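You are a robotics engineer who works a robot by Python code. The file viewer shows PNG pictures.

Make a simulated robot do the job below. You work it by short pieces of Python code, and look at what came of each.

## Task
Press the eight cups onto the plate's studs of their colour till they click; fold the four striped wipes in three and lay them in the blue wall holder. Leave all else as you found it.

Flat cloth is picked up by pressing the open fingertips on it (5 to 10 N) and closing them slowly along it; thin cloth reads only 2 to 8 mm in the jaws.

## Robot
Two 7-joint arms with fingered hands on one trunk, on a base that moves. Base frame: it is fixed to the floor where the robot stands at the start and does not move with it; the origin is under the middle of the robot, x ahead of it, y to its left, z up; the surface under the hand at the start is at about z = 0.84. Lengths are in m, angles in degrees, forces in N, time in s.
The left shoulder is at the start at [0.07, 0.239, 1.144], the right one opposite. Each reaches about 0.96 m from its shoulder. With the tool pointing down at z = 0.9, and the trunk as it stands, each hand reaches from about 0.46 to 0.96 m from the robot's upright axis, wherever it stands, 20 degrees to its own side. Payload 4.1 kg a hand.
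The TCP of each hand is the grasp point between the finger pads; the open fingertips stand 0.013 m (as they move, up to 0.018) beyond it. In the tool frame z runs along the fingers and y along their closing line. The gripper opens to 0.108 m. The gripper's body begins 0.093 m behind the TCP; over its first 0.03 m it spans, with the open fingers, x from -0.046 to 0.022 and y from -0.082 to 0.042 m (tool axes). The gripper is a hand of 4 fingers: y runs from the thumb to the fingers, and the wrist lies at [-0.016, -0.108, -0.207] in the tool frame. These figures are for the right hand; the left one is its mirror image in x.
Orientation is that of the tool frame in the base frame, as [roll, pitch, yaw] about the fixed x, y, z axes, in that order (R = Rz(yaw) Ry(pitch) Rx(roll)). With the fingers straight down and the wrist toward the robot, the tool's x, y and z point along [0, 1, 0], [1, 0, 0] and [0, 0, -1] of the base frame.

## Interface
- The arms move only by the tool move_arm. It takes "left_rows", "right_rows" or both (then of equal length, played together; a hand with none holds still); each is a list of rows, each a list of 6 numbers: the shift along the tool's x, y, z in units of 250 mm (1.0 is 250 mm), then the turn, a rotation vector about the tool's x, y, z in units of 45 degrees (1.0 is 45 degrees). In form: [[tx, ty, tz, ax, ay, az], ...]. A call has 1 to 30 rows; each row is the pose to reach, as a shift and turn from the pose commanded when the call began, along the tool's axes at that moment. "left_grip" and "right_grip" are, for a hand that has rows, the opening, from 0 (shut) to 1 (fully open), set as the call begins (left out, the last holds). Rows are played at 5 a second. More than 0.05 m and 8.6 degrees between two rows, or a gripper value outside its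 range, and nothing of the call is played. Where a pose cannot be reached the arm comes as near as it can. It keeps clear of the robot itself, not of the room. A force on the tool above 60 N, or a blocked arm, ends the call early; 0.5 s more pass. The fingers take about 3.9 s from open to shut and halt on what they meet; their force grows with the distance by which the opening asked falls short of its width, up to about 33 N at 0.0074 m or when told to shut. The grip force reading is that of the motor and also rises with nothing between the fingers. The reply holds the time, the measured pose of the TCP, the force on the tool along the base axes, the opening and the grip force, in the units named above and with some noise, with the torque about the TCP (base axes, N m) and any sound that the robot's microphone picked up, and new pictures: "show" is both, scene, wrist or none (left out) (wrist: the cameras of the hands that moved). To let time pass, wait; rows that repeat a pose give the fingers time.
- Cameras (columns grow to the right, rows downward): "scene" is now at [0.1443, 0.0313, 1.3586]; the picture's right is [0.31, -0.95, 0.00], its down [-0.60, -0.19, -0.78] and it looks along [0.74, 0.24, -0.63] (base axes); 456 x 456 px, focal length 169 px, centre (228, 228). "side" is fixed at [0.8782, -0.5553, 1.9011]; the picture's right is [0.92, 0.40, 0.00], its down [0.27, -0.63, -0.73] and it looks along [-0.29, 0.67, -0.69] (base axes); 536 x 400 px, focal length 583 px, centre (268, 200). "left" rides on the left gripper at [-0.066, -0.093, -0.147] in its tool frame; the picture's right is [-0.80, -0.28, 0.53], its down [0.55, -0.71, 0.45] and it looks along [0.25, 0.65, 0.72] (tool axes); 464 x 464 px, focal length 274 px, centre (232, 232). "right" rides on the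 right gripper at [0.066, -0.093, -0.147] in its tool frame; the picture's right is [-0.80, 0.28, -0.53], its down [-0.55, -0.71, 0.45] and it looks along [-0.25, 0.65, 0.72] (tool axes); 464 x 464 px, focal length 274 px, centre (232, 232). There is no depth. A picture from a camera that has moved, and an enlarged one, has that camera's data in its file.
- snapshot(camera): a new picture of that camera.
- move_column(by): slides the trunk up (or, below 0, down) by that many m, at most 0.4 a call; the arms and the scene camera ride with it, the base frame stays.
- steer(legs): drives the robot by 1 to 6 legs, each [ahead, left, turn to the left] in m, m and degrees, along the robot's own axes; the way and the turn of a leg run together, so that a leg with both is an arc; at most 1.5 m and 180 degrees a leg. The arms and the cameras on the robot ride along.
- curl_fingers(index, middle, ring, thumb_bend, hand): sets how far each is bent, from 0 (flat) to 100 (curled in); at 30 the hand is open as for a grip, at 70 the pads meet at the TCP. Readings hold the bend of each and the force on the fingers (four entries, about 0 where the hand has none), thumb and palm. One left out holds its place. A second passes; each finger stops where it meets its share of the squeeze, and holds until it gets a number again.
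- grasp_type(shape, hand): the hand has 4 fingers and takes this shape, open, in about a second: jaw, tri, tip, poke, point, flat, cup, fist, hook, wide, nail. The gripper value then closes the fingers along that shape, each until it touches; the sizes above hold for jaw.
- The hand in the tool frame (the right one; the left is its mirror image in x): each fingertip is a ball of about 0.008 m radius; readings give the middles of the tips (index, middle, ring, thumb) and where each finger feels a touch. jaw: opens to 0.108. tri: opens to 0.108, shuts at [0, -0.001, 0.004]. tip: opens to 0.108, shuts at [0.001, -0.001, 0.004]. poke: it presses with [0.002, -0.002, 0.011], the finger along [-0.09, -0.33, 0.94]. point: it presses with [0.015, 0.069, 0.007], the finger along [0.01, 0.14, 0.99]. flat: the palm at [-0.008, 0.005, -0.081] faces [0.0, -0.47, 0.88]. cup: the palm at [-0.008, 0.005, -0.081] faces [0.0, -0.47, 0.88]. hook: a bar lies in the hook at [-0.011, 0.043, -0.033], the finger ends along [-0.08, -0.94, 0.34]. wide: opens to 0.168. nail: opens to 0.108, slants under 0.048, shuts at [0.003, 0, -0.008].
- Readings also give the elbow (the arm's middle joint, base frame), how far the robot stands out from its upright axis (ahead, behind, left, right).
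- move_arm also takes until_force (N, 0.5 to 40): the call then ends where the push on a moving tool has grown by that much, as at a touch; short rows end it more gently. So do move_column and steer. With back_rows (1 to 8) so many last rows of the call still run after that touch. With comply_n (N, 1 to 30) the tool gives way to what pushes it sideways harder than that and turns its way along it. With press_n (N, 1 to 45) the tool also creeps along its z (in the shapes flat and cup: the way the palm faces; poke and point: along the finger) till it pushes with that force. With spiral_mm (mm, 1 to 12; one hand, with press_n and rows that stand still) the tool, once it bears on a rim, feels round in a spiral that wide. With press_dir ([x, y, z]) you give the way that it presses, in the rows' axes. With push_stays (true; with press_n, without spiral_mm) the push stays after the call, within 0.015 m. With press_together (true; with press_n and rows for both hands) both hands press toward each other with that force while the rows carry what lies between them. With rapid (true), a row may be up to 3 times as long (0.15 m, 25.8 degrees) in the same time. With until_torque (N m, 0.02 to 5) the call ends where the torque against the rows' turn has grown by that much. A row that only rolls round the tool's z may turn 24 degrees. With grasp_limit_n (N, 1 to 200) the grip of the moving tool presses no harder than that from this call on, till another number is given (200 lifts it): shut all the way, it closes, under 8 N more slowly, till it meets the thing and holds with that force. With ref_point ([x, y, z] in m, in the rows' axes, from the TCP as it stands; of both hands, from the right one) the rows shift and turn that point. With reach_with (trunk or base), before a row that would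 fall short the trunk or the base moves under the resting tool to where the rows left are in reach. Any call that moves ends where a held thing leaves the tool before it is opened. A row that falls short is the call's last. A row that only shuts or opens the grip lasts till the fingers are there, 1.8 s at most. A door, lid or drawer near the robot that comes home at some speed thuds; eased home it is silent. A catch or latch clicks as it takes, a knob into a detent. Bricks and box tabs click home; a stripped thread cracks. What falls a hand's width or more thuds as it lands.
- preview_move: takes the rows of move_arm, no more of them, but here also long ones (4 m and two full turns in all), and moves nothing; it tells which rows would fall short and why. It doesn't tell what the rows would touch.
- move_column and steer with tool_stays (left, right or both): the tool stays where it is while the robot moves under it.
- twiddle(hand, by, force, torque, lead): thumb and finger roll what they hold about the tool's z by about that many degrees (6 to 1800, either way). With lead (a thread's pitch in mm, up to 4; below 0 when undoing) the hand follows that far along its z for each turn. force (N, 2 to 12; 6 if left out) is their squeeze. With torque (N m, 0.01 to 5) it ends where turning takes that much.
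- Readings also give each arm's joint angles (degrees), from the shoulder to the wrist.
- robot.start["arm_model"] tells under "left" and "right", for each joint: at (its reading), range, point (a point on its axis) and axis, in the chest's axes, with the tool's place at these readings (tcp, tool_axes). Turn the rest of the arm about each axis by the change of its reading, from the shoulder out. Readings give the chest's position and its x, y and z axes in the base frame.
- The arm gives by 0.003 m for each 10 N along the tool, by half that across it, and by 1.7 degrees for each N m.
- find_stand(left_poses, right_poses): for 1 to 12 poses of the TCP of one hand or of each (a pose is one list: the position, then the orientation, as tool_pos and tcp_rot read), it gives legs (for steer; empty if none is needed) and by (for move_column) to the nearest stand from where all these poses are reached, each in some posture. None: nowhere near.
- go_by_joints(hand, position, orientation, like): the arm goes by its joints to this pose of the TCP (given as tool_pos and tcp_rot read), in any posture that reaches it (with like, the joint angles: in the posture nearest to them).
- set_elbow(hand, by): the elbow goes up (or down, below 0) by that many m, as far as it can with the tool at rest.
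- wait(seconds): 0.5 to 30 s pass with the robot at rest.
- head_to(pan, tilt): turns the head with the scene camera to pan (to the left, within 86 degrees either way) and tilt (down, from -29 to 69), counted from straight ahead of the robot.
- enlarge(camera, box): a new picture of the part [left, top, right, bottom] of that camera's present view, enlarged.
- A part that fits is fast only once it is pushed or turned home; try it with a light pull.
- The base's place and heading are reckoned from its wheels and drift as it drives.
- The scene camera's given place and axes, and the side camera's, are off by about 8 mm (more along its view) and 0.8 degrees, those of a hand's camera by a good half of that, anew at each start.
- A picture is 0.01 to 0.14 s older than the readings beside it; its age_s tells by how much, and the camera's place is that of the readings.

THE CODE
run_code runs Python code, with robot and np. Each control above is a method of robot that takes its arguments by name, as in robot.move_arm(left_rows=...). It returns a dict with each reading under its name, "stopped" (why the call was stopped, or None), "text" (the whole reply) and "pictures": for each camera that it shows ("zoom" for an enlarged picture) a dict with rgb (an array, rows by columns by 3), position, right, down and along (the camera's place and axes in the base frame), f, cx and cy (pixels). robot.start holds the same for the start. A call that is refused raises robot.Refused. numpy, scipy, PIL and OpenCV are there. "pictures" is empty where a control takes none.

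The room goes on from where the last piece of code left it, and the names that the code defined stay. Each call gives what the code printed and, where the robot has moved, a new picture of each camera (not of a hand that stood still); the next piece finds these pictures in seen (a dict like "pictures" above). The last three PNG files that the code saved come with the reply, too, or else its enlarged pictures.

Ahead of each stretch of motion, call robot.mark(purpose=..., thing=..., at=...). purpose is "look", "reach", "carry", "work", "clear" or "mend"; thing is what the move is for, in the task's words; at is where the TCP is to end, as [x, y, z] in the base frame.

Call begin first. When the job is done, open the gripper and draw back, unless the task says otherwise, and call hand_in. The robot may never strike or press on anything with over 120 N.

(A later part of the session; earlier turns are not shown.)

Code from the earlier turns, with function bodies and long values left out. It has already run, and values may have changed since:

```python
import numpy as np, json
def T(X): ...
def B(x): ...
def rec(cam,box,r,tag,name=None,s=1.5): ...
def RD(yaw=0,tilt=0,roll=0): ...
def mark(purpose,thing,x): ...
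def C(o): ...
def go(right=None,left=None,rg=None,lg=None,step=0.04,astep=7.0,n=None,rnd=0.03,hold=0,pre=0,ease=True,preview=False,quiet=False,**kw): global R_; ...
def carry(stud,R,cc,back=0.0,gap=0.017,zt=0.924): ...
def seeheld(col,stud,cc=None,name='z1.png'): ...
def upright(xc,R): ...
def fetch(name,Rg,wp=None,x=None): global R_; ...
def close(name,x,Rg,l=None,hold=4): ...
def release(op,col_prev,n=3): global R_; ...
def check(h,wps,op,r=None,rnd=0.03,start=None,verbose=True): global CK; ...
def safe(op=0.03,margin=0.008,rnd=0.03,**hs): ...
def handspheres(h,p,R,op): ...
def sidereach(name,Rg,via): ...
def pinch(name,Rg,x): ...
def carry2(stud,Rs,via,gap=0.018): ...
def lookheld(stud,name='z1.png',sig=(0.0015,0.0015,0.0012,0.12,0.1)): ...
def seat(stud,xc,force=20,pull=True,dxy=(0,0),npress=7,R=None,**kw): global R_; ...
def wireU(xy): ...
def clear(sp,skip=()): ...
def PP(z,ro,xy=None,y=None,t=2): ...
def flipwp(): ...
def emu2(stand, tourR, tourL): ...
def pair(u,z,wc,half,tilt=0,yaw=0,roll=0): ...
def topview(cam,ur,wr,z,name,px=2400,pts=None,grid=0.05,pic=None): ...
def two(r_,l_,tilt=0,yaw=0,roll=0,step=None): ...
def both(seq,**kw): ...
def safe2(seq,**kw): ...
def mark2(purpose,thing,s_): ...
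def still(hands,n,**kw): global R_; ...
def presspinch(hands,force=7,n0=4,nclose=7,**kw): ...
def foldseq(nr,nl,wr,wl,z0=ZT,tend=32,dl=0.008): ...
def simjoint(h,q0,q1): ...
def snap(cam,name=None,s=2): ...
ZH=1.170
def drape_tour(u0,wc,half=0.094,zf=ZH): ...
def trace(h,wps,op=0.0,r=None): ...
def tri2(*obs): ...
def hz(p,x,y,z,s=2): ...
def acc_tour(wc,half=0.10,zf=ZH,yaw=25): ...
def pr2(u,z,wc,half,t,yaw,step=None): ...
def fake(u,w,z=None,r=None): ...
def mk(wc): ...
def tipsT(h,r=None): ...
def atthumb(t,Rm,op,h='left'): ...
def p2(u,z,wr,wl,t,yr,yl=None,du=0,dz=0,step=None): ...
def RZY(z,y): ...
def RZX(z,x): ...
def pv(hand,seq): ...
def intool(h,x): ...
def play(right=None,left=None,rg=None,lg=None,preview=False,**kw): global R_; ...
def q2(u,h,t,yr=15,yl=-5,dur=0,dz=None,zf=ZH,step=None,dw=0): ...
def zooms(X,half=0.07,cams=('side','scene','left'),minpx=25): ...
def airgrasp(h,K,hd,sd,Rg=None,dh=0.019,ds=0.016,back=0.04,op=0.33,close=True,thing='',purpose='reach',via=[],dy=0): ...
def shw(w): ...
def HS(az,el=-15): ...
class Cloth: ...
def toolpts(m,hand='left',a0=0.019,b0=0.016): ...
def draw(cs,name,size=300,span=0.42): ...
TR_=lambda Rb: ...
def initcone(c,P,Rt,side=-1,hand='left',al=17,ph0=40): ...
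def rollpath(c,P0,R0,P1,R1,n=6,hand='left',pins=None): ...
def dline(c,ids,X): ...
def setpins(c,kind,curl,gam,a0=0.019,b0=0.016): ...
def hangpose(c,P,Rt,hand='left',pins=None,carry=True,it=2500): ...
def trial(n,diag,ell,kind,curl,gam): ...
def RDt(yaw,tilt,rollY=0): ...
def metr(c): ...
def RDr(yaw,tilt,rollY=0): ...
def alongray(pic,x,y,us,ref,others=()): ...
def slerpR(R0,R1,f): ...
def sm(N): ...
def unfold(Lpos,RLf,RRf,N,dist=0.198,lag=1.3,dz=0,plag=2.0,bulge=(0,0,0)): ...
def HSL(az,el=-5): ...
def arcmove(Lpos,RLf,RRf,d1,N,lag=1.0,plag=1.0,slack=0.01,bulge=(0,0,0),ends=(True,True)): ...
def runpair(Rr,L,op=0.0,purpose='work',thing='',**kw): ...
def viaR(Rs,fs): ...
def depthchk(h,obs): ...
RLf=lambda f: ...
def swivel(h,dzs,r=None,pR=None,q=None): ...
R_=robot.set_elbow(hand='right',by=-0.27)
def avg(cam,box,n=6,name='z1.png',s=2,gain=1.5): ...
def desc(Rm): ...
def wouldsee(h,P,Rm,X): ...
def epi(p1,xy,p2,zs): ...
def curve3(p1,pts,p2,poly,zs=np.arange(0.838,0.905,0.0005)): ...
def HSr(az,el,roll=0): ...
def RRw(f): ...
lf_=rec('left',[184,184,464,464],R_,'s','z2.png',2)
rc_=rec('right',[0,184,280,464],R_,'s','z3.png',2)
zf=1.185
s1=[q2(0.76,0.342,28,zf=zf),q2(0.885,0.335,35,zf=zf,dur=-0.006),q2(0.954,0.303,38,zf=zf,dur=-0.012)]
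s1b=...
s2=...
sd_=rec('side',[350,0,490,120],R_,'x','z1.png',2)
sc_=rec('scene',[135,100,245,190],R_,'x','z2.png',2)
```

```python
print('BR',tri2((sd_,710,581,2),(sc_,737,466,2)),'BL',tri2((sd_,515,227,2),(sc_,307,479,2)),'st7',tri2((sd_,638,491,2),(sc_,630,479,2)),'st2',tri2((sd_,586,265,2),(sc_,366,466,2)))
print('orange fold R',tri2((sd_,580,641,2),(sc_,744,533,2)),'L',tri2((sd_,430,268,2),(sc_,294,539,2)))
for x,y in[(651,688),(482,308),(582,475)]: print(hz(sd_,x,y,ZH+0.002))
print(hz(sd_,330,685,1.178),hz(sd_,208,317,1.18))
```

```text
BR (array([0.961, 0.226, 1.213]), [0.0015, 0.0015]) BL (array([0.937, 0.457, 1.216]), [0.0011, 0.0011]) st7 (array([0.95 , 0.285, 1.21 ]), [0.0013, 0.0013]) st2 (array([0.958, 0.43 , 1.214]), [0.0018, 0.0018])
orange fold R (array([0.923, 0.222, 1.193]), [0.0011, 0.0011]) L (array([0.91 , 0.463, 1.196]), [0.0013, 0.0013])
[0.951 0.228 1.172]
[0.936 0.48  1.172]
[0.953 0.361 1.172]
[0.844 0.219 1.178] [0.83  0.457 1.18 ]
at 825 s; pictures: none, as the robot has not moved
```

```python
s1b=[q2(0.947,0.266,37,zf=zf,dur=-0.013,step=0.02),q2(0.888,0.245,28,zf=zf,dur=-0.006,step=0.025),q2(0.825,0.185,20,zf=zf,dur=0.002,step=0.025)]
if safe2(s1b,op=0,margin=0.004,rnd=0.012):
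    mark2('work','red wipe',s1b[-1]); both(s1b,step=0.035,rnd=0.012)
    sd_=rec('side',[350,0,490,120],R_,'x','z1.png',2)
    sc_=rec('scene',[135,100,245,190],R_,'x','z2.png',2)
```

```text
right arm (0.2037, 'wall', [0.938, 0.238, 1.47]) hand (0.0297, 'wall', [0.938, 0.238, 1.47]) ikerr 0.0 q [ 126.   37. -119.   88.   66.  -33.   88.]
left arm (0.2, 'wall', [0.951, 0.446, 1.471]) hand (0.0214, 'wall', [0.951, 0.446, 1.471]) ikerr 0.0 q [ 92.  66. -76.  99.  57. -57.  62.]
t=828.4 stopped=None
 right: T=[0.8263 0.2391 1.3698] y=[0.909 0.244 0.339] z=[ 0.328  0.086 -0.941] F=[ 0.9 -2.2  0.5] open=0.0 gf=15.1 ff=[0.0, 0.0, 0.0, 0.1, 0.0, 0.0] q=[ 127.   37. -120.   89.   66.  -32.   89.]
 left: T=[0.825  0.4458 1.3698] y=[ 0.935 -0.074  0.347] z=[ 0.346 -0.031 -0.938] F=[-1.4  1.3  1.2] open=0.0 gf=14.6 ff=[0.1, 0.0, 0.0, 0.0, 0.1, 0.0] q=[ 92.  66. -76. 100.  56. -58.  63.]
at 829 s; pictures: scene, right, left, side, z1.png, z2.png
```

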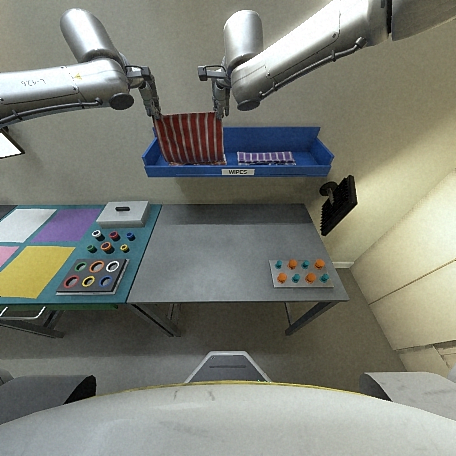

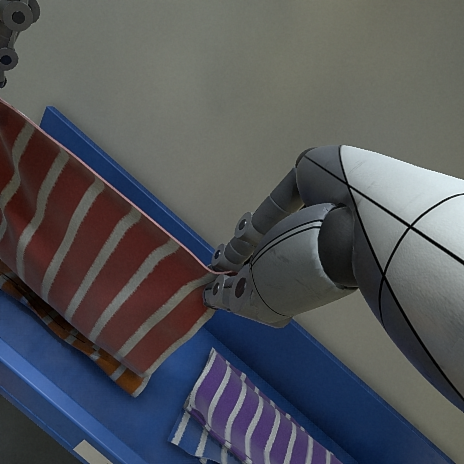

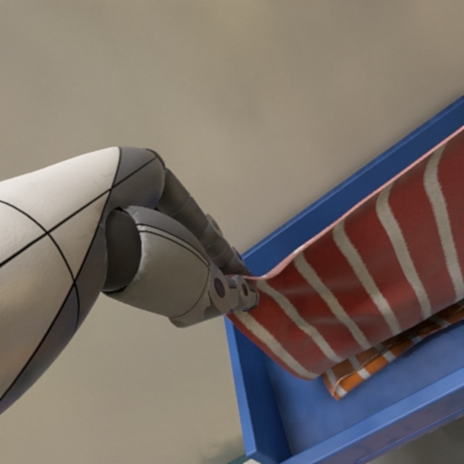

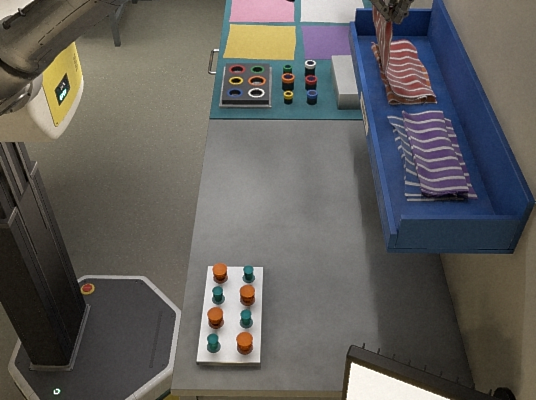

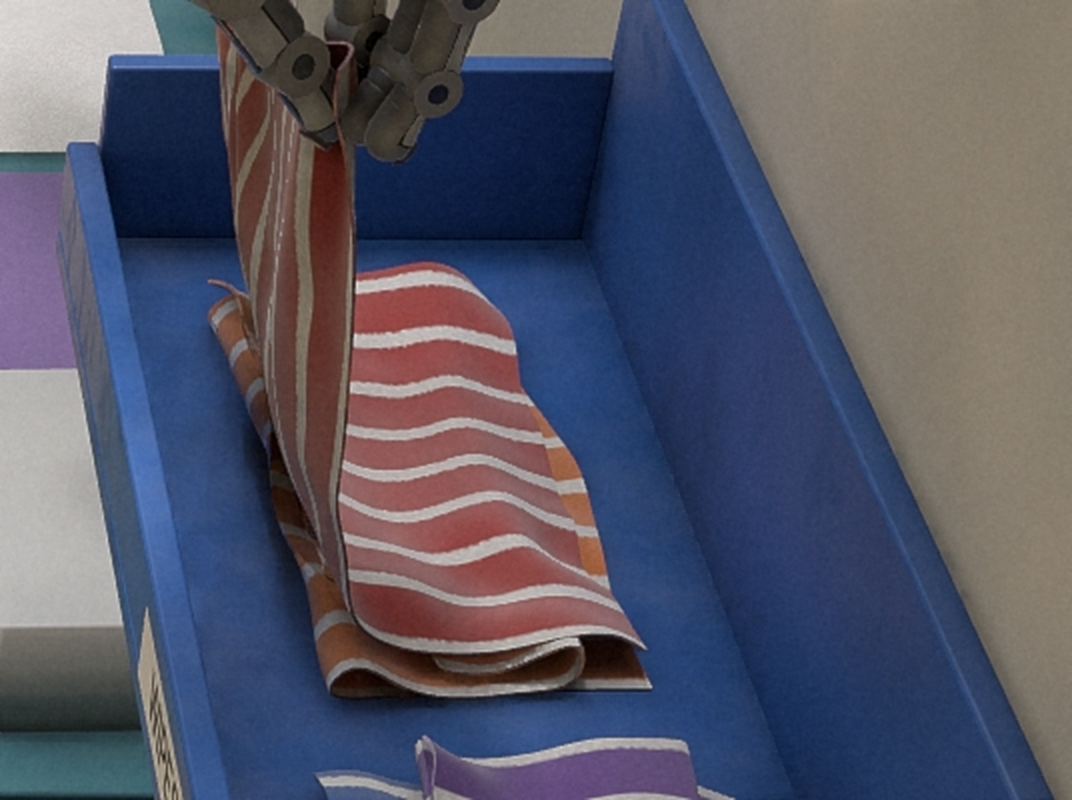

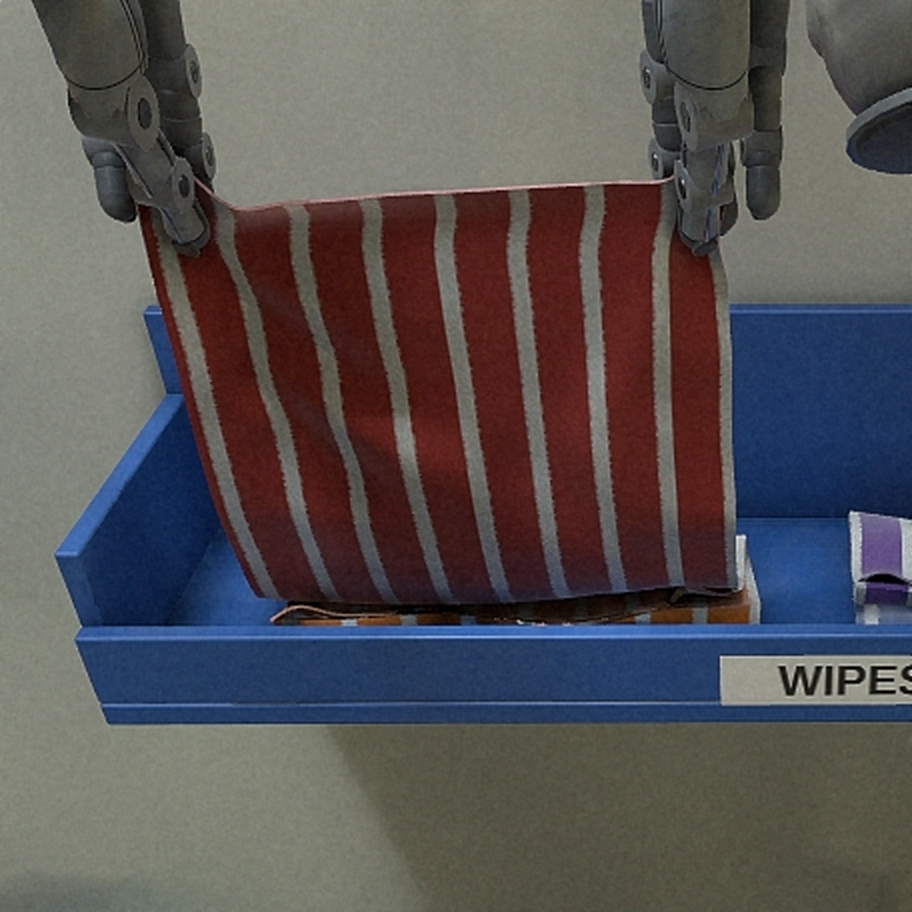

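```python
print(hz(sd_,647,651,1.188),hz(sd_,517,350,1.176),hz(sd_,560,490,1.176))
print(tri2((sd_,362,627,2),(sc_,737,588,2)))
print(hz(sc_,262,597,1.195),hz(sc_,500,600,1.195))
```

```text
[0.946 0.225 1.188] [0.942 0.441 1.176] [0.941 0.344 1.176]
(array([0.853, 0.225, 1.196]), [0.0003, 0.0003])
[0.845 0.465 1.195] [0.842 0.345 1.195]
at 829 s; pictures: none, as the robot has not moved
```

```python
s2=[q2(0.853,0.170,22,zf=zf),q2(0.942,0.082,38,5,-3,zf=zf,step=0.025),q2(0.920,0.079,33,7,-3,zf=zf,step=0.02),q2(0.892,0.062,28,9,-3,zf=zf,step=0.02),q2(0.865,0.037,22,10,-3,zf=zf,step=0.02)]
if safe2(s2,op=0,margin=0.004,rnd=0.008):
    mark2('work','red wipe',s2[-1]); both(s2,step=0.03,rnd=0.008)
    sd_=rec('side',[350,0,490,120],R_,'x','z1.png',2)
    sc_=rec('scene',[135,100,245,190],R_,'x','z2.png',2)
```

```text
right arm (0.0817, 'holder lip', [0.937, 0.238, 1.272]) hand (0.0281, 'holder back', [0.937, 0.238, 1.272]) ikerr 0.0 q [ 109.   31. -118.   82.   41.  -38.  107.]
left arm (0.0822, 'holder lip', [0.937, 0.446, 1.272]) hand (0.0296, 'holder back', [0.937, 0.446, 1.272]) ikerr 0.0 q [ 77.  59. -77.  93.  36. -49.  73.]
t=832.4 stopped=None
 right: T=[0.865  0.2378 1.221 ] y=[0.913 0.159 0.375] z=[ 0.369  0.064 -0.927] F=[ 0.5  0.1 -0.1] open=0.0 gf=14.7 ff=[0.1, 0.0, 0.0, 0.0, 0.0, 0.0] q=[ 109.   32. -118.   84.   40.  -38.  108.]
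 left: T=[0.8642 0.4456 1.2215] y=[ 0.926 -0.053  0.373] z=[ 0.373 -0.018 -0.928] F=[-1.5 -1.3 -1.1] open=0.0 gf=15.2 ff=[0.0, 0.1, 0.0, 0.0, 0.1, 0.0] q=[ 78.  59. -77.  94.  36. -50.  73.]
at 833 s; pictures: scene, right, left, side, z1.png, z2.png
```

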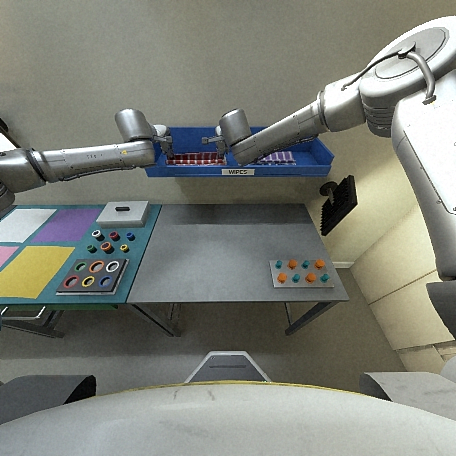

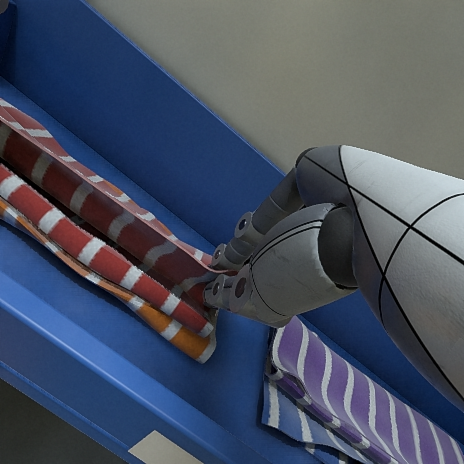

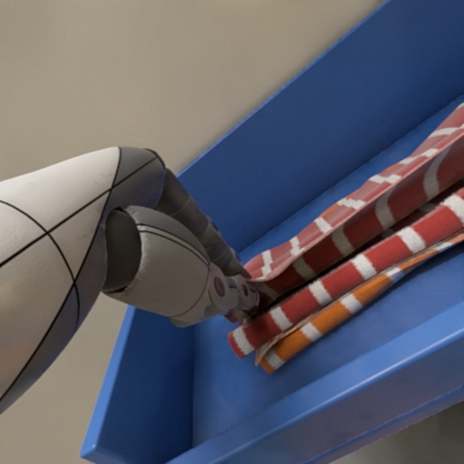

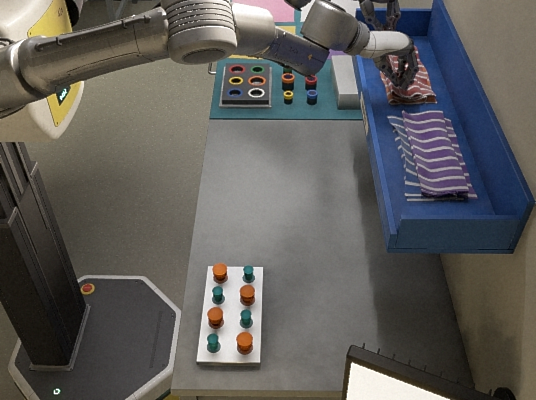

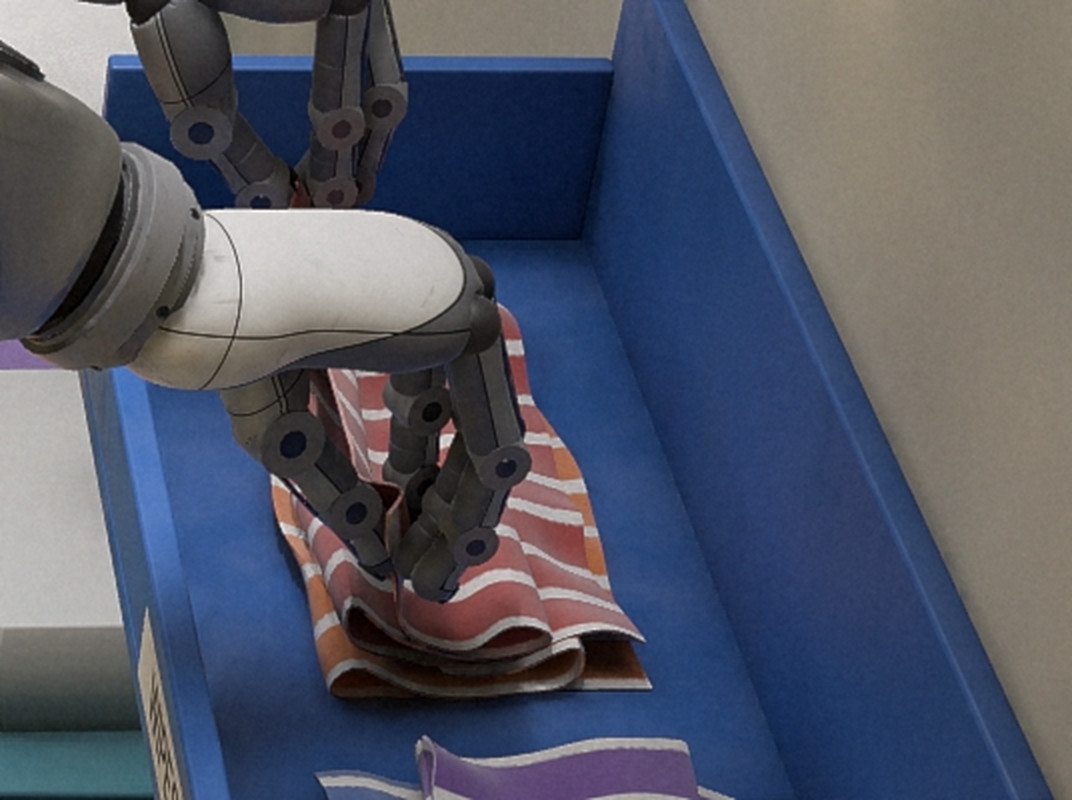

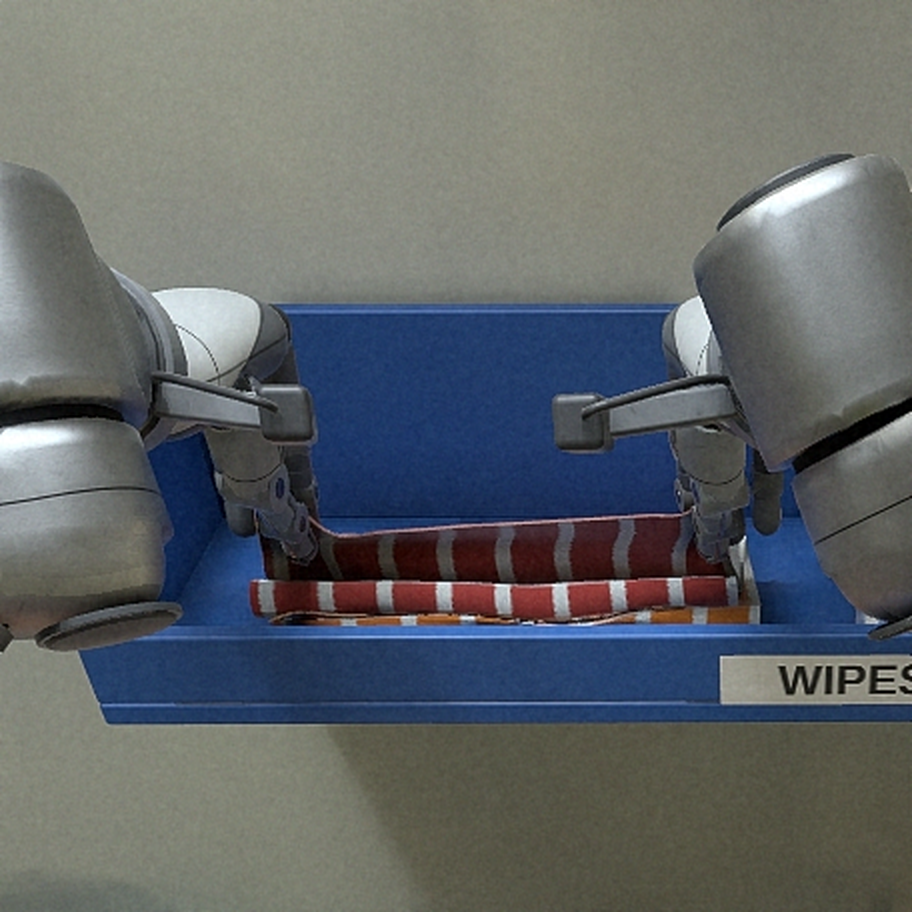

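```python
for nm,x,y,z in[('f1',343,622,1.198),('f2',553,640,1.195),('hem',645,640,1.19),('sag',440,648,1.192),('up',399,610,1.207),('f2 top',520,619,1.205)]: print(nm,hz(sd_,x,y,z))
o=T(C(sd_)['position'])
def hw(p,x,y,w):
    o=T(C(p)['position']); a=hz(p,x,y,0.2); d=a-o; return (o+d*(w-o[1])/d[1]).round(3)
E=[(645,640),(600,630),(555,640),(520,655),(470,662),(420,657),(375,650),(350,637),(343,618),(355,600),(372,610),(395,640),(440,657),(490,660),(535,653),(553,638),(540,622),(515,619),(490,633),(460,647),(425,644),(402,628),(398,600),(402,570)]
X=np.array([hw(sd_,x,y,0.226) for x,y in E]); s=np.r_[0,np.cumsum(np.linalg.norm(np.diff(X,axis=0),axis=1))]
for a,b in zip(X,s): print(a,round(b,3))
lf_=rec('left',[200,200,400,400],R_,'x','z1.png',2); rc_=rec('right',[70,200,270,400],R_,'x','z2.png',2)
```

```text
f1 [0.846 0.226 1.198]
f2 [0.914 0.221 1.195]
hem [0.946 0.229 1.19 ]
sag [0.878 0.22  1.192]
up [0.862 0.219 1.207]
f2 top [0.901 0.217 1.205]
[0.945 0.226 1.192] 0.0
[0.93  0.226 1.196] 0.016
[0.916 0.226 1.191] 0.03
[0.906 0.226 1.186] 0.042
[0.89  0.226 1.183] 0.058
[0.873 0.226 1.185] 0.075
[0.858 0.226 1.187] 0.09
[0.849 0.226 1.192] 0.1
[0.846 0.226 1.199] 0.108
[0.849 0.226 1.206] 0.116
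[0.855 0.226 1.202] 0.123
[0.864 0.226 1.191] 0.137
[0.88  0.226 1.185] 0.154
[0.896 0.226 1.184] 0.17
[0.91  0.226 1.186] 0.184
[0.915 0.226 1.192] 0.192
[0.91  0.226 1.198] 0.2
[0.902 0.226 1.2  ] 0.208
[0.895 0.226 1.194] 0.217
[0.886 0.226 1.188] 0.228
[0.874 0.226 1.19 ] 0.24
[0.866 0.226 1.196] 0.25
[0.863 0.226 1.206] 0.261
[0.862 0.226 1.217] 0.272
at 833 s; pictures: z1.png, z2.png
```

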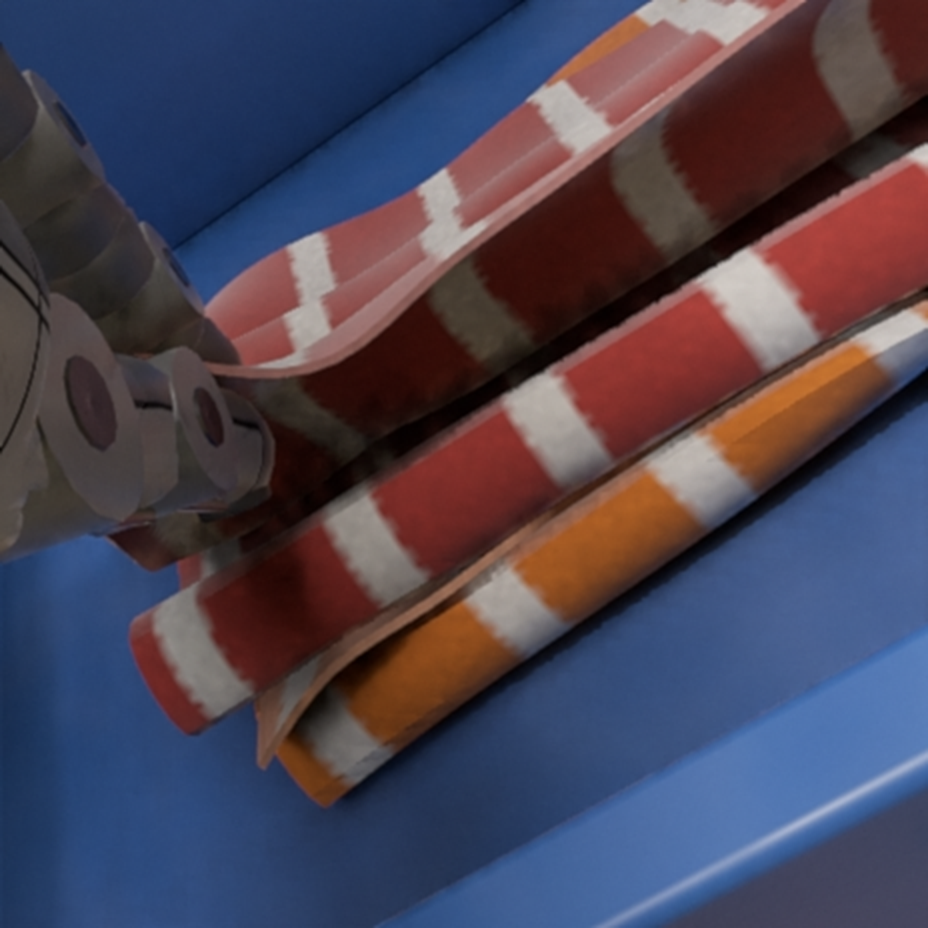

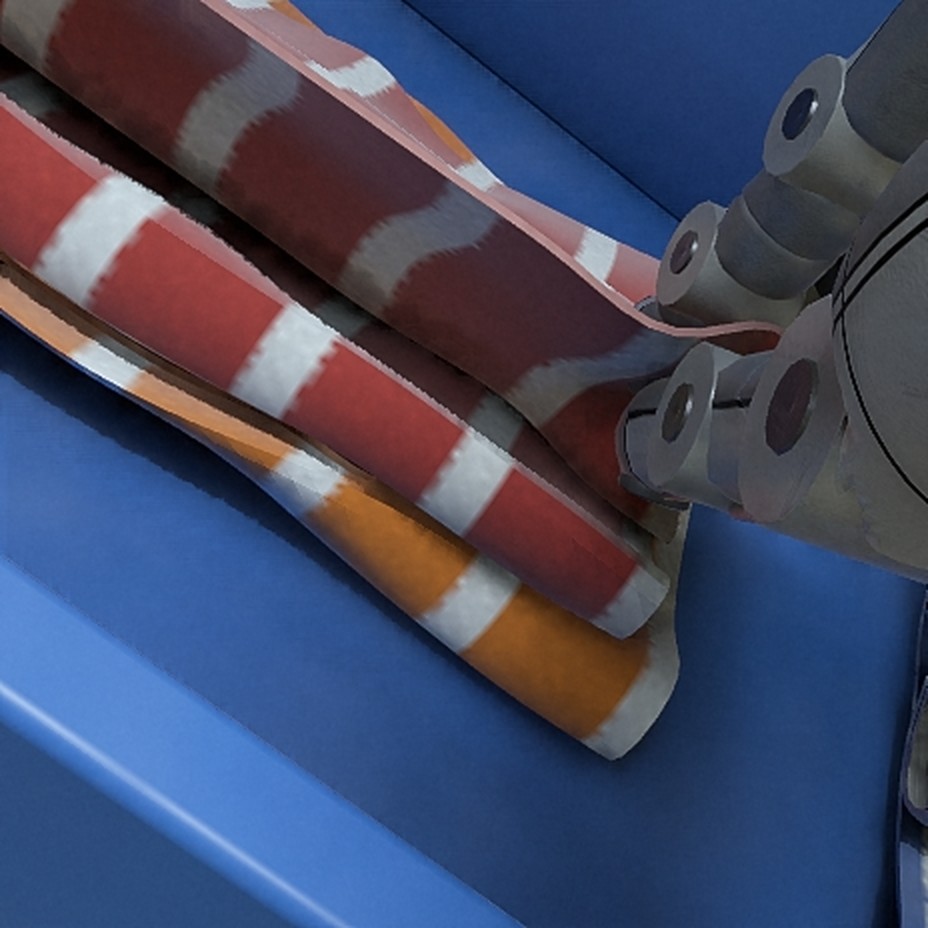

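```python
s3=[q2(0.880,0.070,26,9,-3,zf=zf,step=0.025),q2(0.917,0.085,33,7,-3,zf=zf,step=0.025),q2(0.957,0.069,39,5,-3,zf=zf,step=0.018)]
if safe2(s3,op=0,margin=0.004,rnd=0.012):
    mark2('mend','red wipe',s3[-1]); both(s3,step=0.03,rnd=0.012)
    sd_=rec('side',[350,0,490,120],R_,'x','z1.png',2)
```

```text
right arm (0.0512, 'holder lip', [0.957, 0.238, 1.254]) hand (0.0063, 'holder back', [0.957, 0.238, 1.254]) ikerr 0.0 q [ 101.   24. -116.   61.   23.  -38.  117.]
left arm (0.0495, 'holder lip', [0.957, 0.446, 1.254]) hand (0.0072, 'holder back', [0.957, 0.446, 1.254]) ikerr 0.0 q [ 73.  49. -71.  73.  13. -35.  80.]
t=834.4 stopped=None
 right: T=[0.9568 0.2388 1.2556] y=[0.774 0.067 0.629] z=[ 0.626  0.061 -0.777] F=[-0.3 -0.4 -0.5] open=0.0 gf=15.0 ff=[0.0, 0.1, 0.0, 0.0, 0.0, 0.0] q=[ 101.   25. -114.   62.   22.  -40.  116.]
 left: T=[0.9563 0.4463 1.2541] y=[ 0.782 -0.04   0.623] z=[ 0.621 -0.036 -0.783] F=[-0.9 -0.3  0.5] open=0.0 gf=15.3 ff=[0.0, 0.2, 0.1, 0.0, 0.1, 0.0] q=[ 73.  50. -71.  74.  14. -36.  80.]
at 834 s; pictures: scene, right, left, side, z1.png
```

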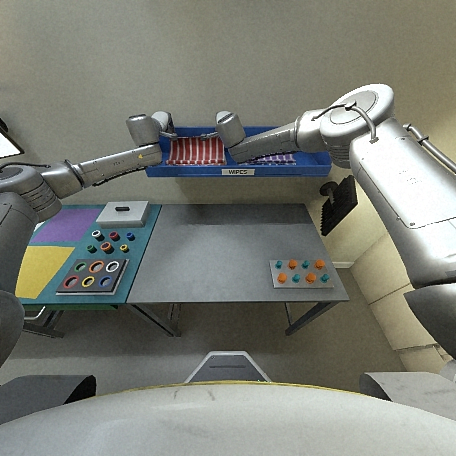

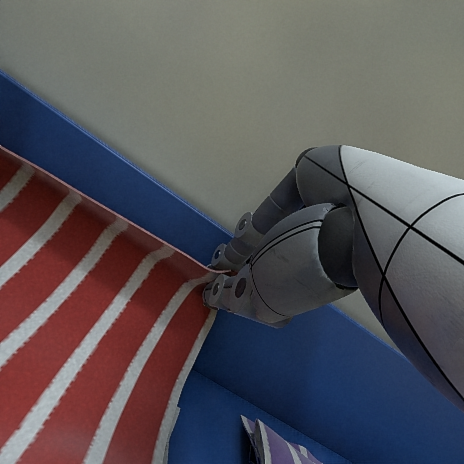

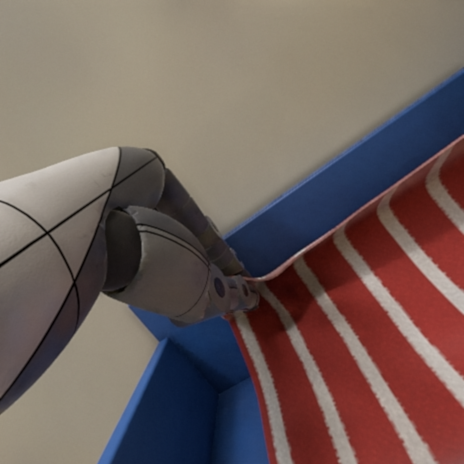

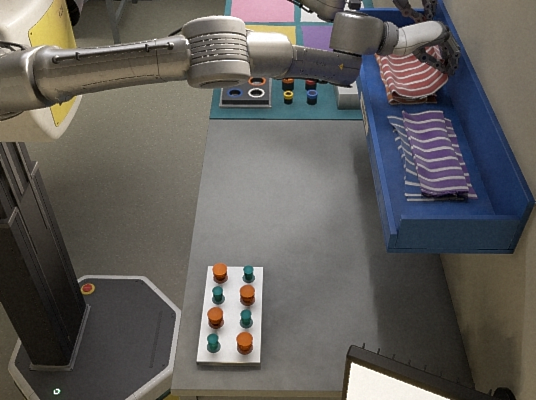

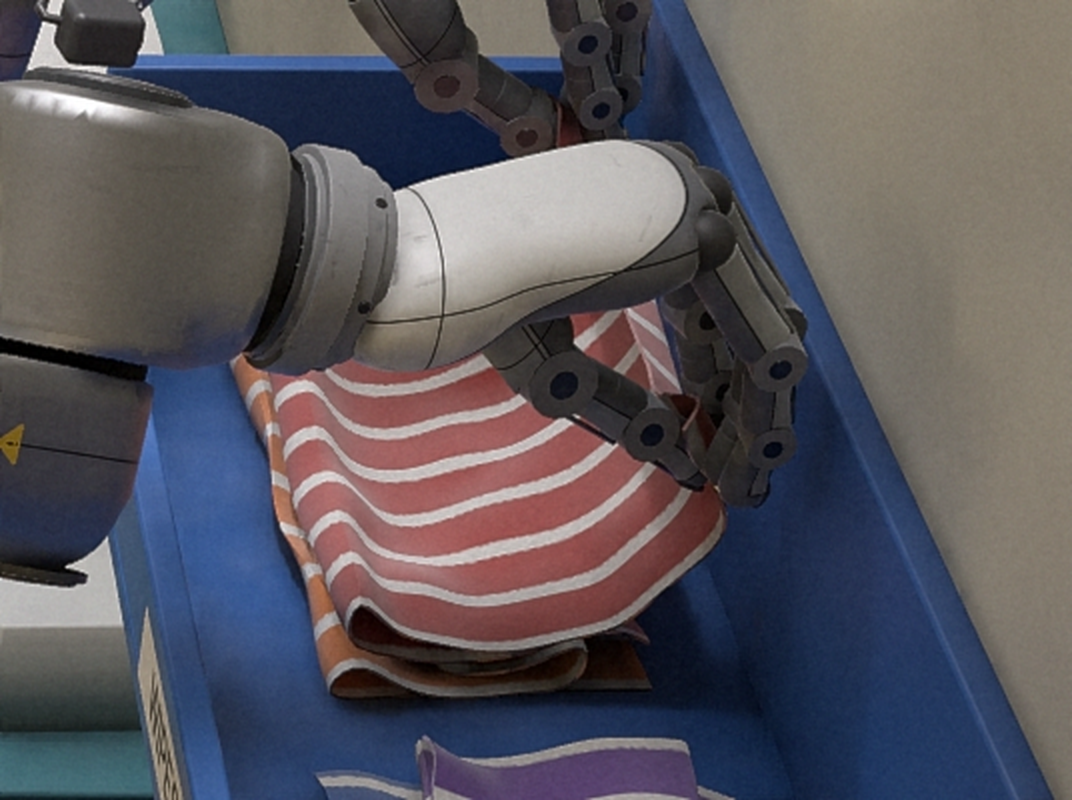

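```python
s4=[q2(0.940,0.063,38,6,-3,zf=zf,step=0.02),q2(0.907,0.056,31,9,-3,zf=zf,step=0.02),q2(0.876,0.037,23,10,-3,zf=zf,step=0.02)]
if safe2(s4,op=0,margin=0.004,rnd=0.01):
    mark2('work','red wipe',s4[-1]); both(s4,step=0.03,rnd=0.01)
    sd_=rec('side',[350,0,490,120],R_,'x','z1.png',2)
    sc_=rec('scene',[135,100,245,190],R_,'x','z2.png',2)
```

```text
right arm (0.0593, 'holder lip', [0.941, 0.238, 1.249]) hand (0.0217, 'holder back', [0.941, 0.238, 1.249]) ikerr 0.0 q [ 108.   31. -118.   80.   40.  -37.  107.]
left arm (0.0603, 'holder lip', [0.94, 0.446, 1.248]) hand (0.0238, 'holder back', [0.94, 0.446, 1.248]) ikerr 0.0 q [ 77.  58. -76.  91.  35. -48.  72.]
t=836.1 stopped=None
 right: T=[0.8761 0.2378 1.2216] y=[0.903 0.162 0.399] z=[ 0.393  0.068 -0.917] F=[0.6 0.5 1.6] open=0.0 gf=15.2 ff=[0.1, 0.0, 0.0, 0.0, 0.0, 0.0] q=[ 108.   31. -119.   81.   38.  -37.  109.]
 left: T=[0.876  0.4452 1.2218] y=[ 0.917 -0.045  0.397] z=[ 0.397 -0.019 -0.918] F=[-1.  -0.3  1. ] open=0.0 gf=15.1 ff=[0.0, 0.0, 0.1, 0.0, 0.0, 0.0] q=[ 77.  58. -77.  92.  34. -49.  74.]
at 836 s; pictures: scene, right, left, side, z1.png, z2.png
```

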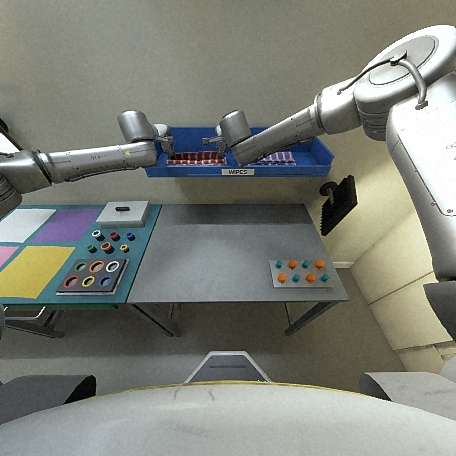

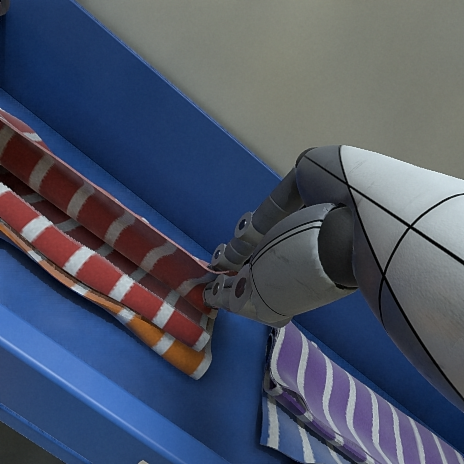

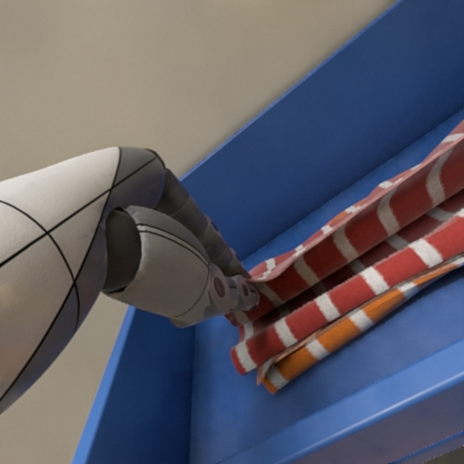

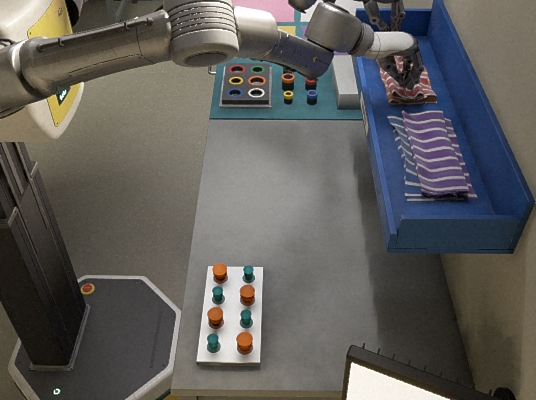

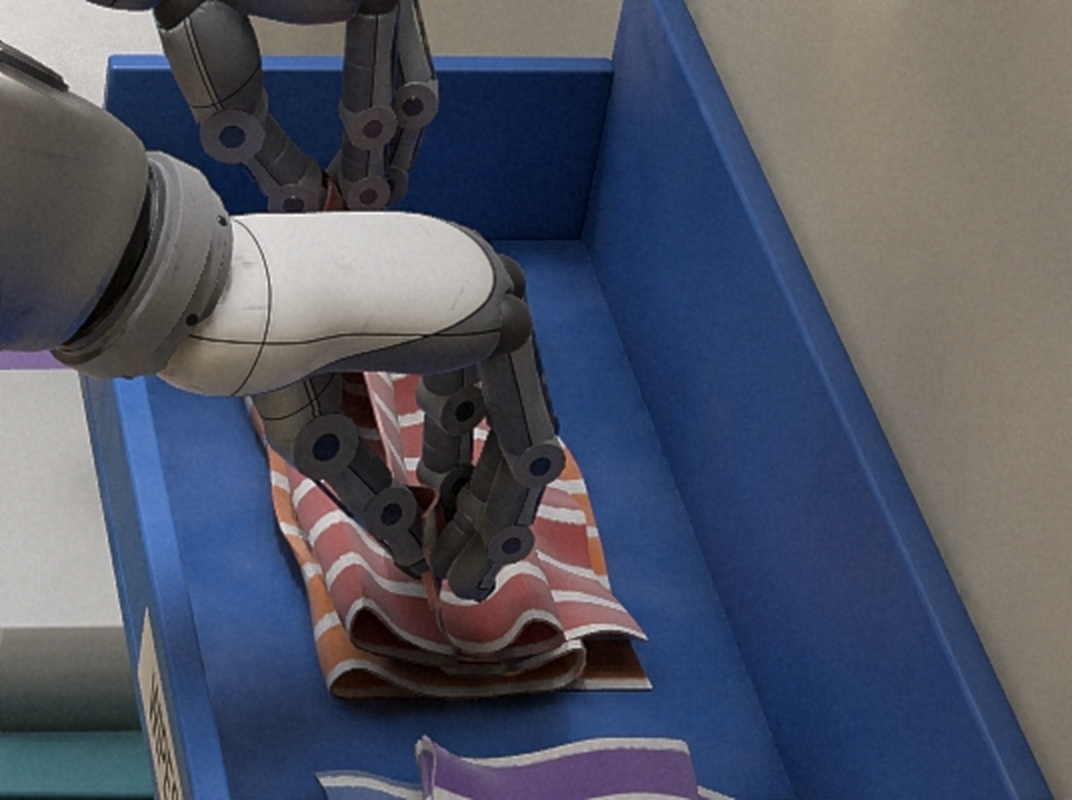

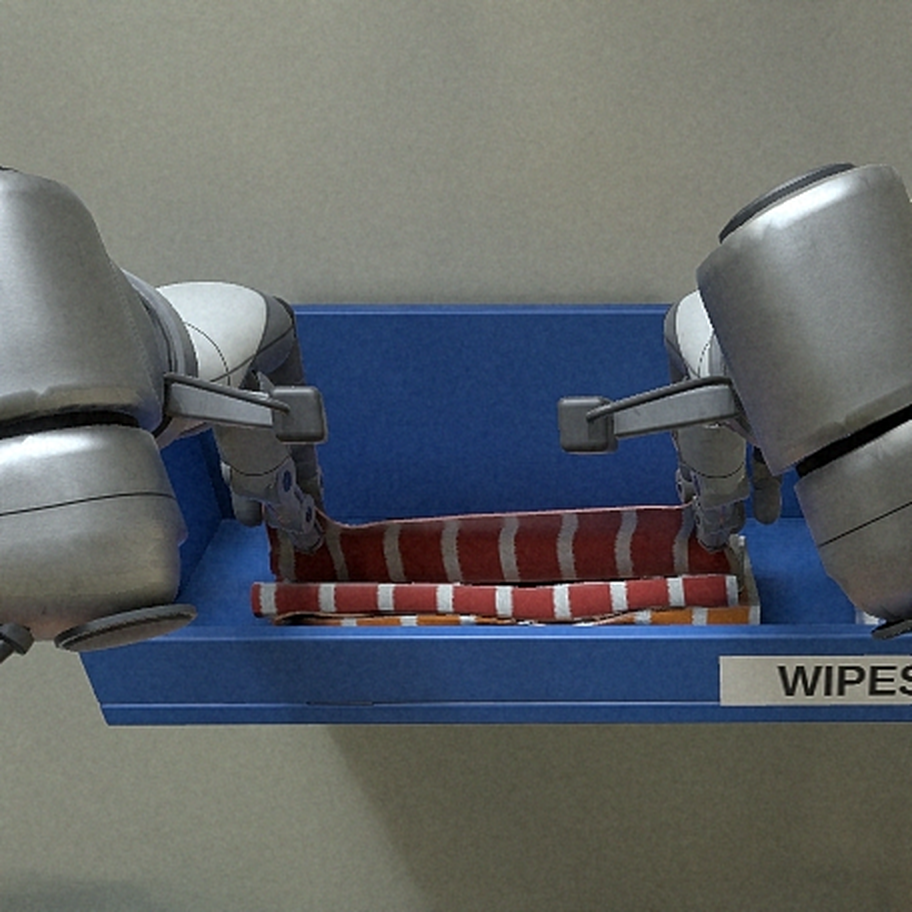

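```python
mark2('clear','red wipe',q2(0.858,0.076,22,10,-3,zf=zf))
both([q2(0.861,0.041,24,10,-3,zf=zf)],n=3,ease=False,hold=1,rg=0.28,lg=0.28)
both([q2(0.858,0.078,22,10,-3,zf=zf)],step=0.02)
sd_=rec('side',[350,0,490,120],R_,'x','z1.png',2)
sc_=rec('scene',[135,100,245,190],R_,'x','z2.png',2)
```

```text
t=837.6 stopped=None
 right: T=[0.8619 0.2376 1.226 ] y=[0.903 0.162 0.399] z=[ 0.393  0.068 -0.917] F=[ 1.4 -0.4 -0.2] open=0.032 gf=0.1 ff=[0.0, 0.1, 0.0, 0.0, 0.0, 0.0] q=[ 109.   33. -118.   85.   37.  -40.  110.]
 left: T=[0.8617 0.4467 1.2254] y=[ 0.914 -0.045  0.404] z=[ 0.403 -0.02  -0.915] F=[-0.7  0.9  2. ] open=0.0312 gf=0.1 ff=[0.0, 0.0, 0.0, 0.0, 0.0, 0.0] q=[ 76.  60. -76.  96.  32. -50.  75.]
t=838.8 stopped=None
 right: T=[0.857  0.2386 1.2635] y=[0.911 0.155 0.381] z=[ 0.375  0.066 -0.925] F=[ 0.7 -0.3 -1.5] open=0.032 gf=0.1 ff=[0.0, 0.0, 0.0, 0.0, 0.0, 0.0] q=[ 113.   34. -118.   86.   44.  -39.  106.]
 left: T=[0.8577 0.4454 1.2636] y=[ 0.924 -0.055  0.379] z=[ 0.379 -0.017 -0.925] F=[-1.1  0.4 -0.3] open=0.0312 gf=0.1 ff=[0.0, 0.1, 0.0, 0.1, 0.1, 0.1] q=[ 81.  61. -77.  96.  40. -52.  72.]
at 839 s; pictures: scene, right, left, side, z1.png, z2.png
```

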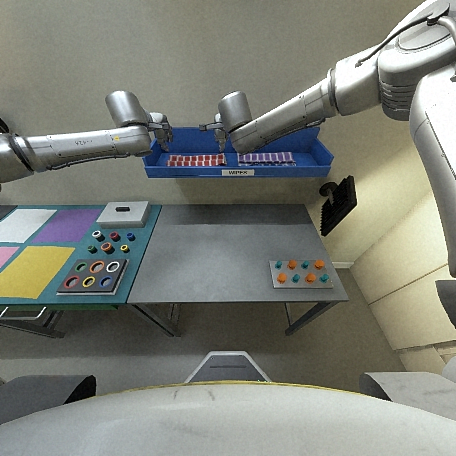

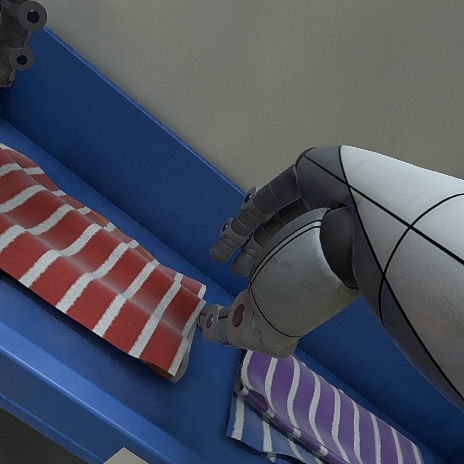

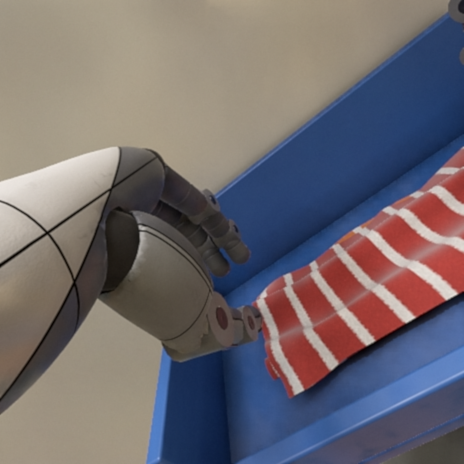

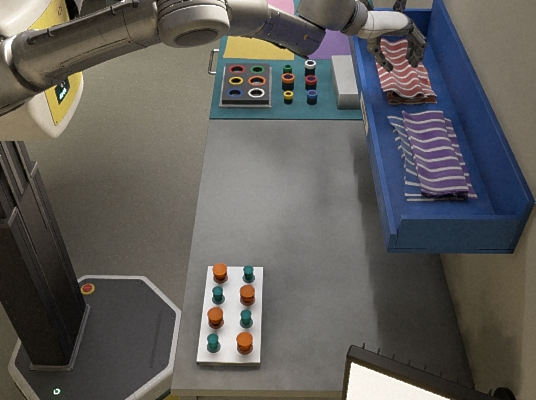

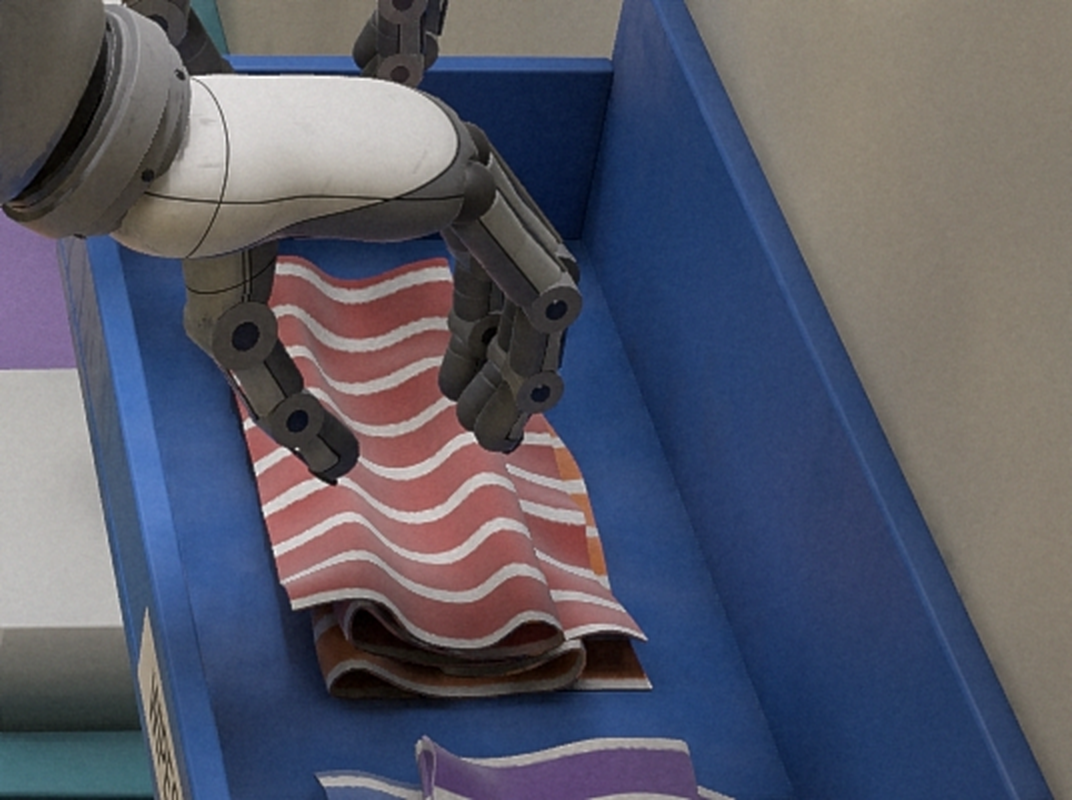

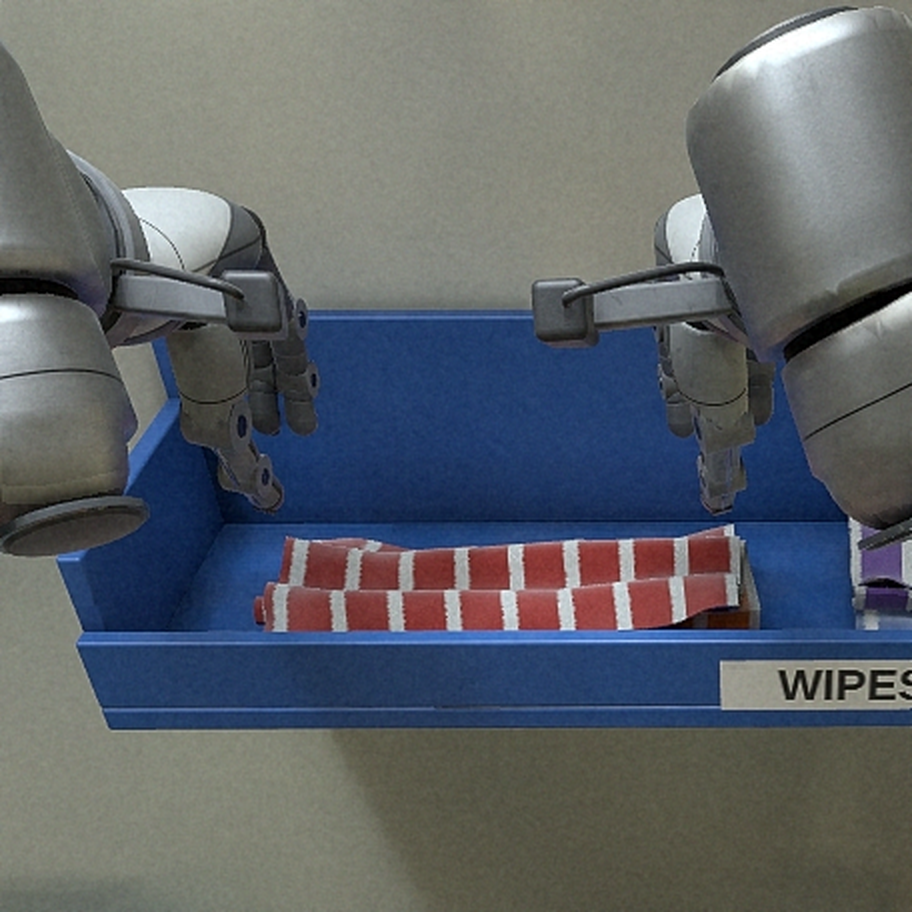

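```python
wR=[(B([0.82,0.225,1.31]),RD(10,22)),(B([0.63,0.08,1.31]),RD(10,20))]
wL=[(B([0.82,0.445,1.31]),RD(-3,22)),(B([0.63,0.44,1.31]),RD(-5,20))]
if safe(op=0.108,right=wR,left=wL):
    mark('clear','red wipe',[0.63,0.08,1.31]); go(right=wR,left=wL,rg=1.0,lg=1.0,step=0.03,rnd=0.04)
```

```text
right arm (0.1733, 'holder lip', [0.845, 0.234, 1.279]) hand (0.0373, 'holder lip', [0.845, 0.234, 1.279]) ikerr 0.0 q [ 126.   70. -123.  137.   36.  -53.  109.]
left arm (0.1723, 'holder L', [0.846, 0.445, 1.278]) hand (0.0371, 'holder lip', [0.846, 0.445, 1.278]) ikerr 0.0 q [ 83.  84. -73. 140.  44. -68.  84.]
t=842.0 stopped=None
 right: T=[0.6308 0.0792 1.3103] y=[0.926 0.164 0.339] z=[ 0.333  0.061 -0.941] F=[ 0.7 -0.8  0.4] open=0.1048 gf=0.0 ff=[0.0, 0.1, 0.0, 0.0, 0.0, 0.0] q=[ 128.   71. -124.  137.   36.  -52.  109.]
 left: T=[0.6302 0.4399 1.3107] y=[ 0.937 -0.08   0.34 ] z=[ 0.339 -0.031 -0.94 ] F=[-1.6  0.7 -0.3] open=0.106 gf=0.1 ff=[0.1, 0.0, 0.1, 0.0, 0.0, 0.0] q=[ 84.  84. -72. 140.  45. -68.  84.]
at 842 s; pictures: scene, right, left, side
```

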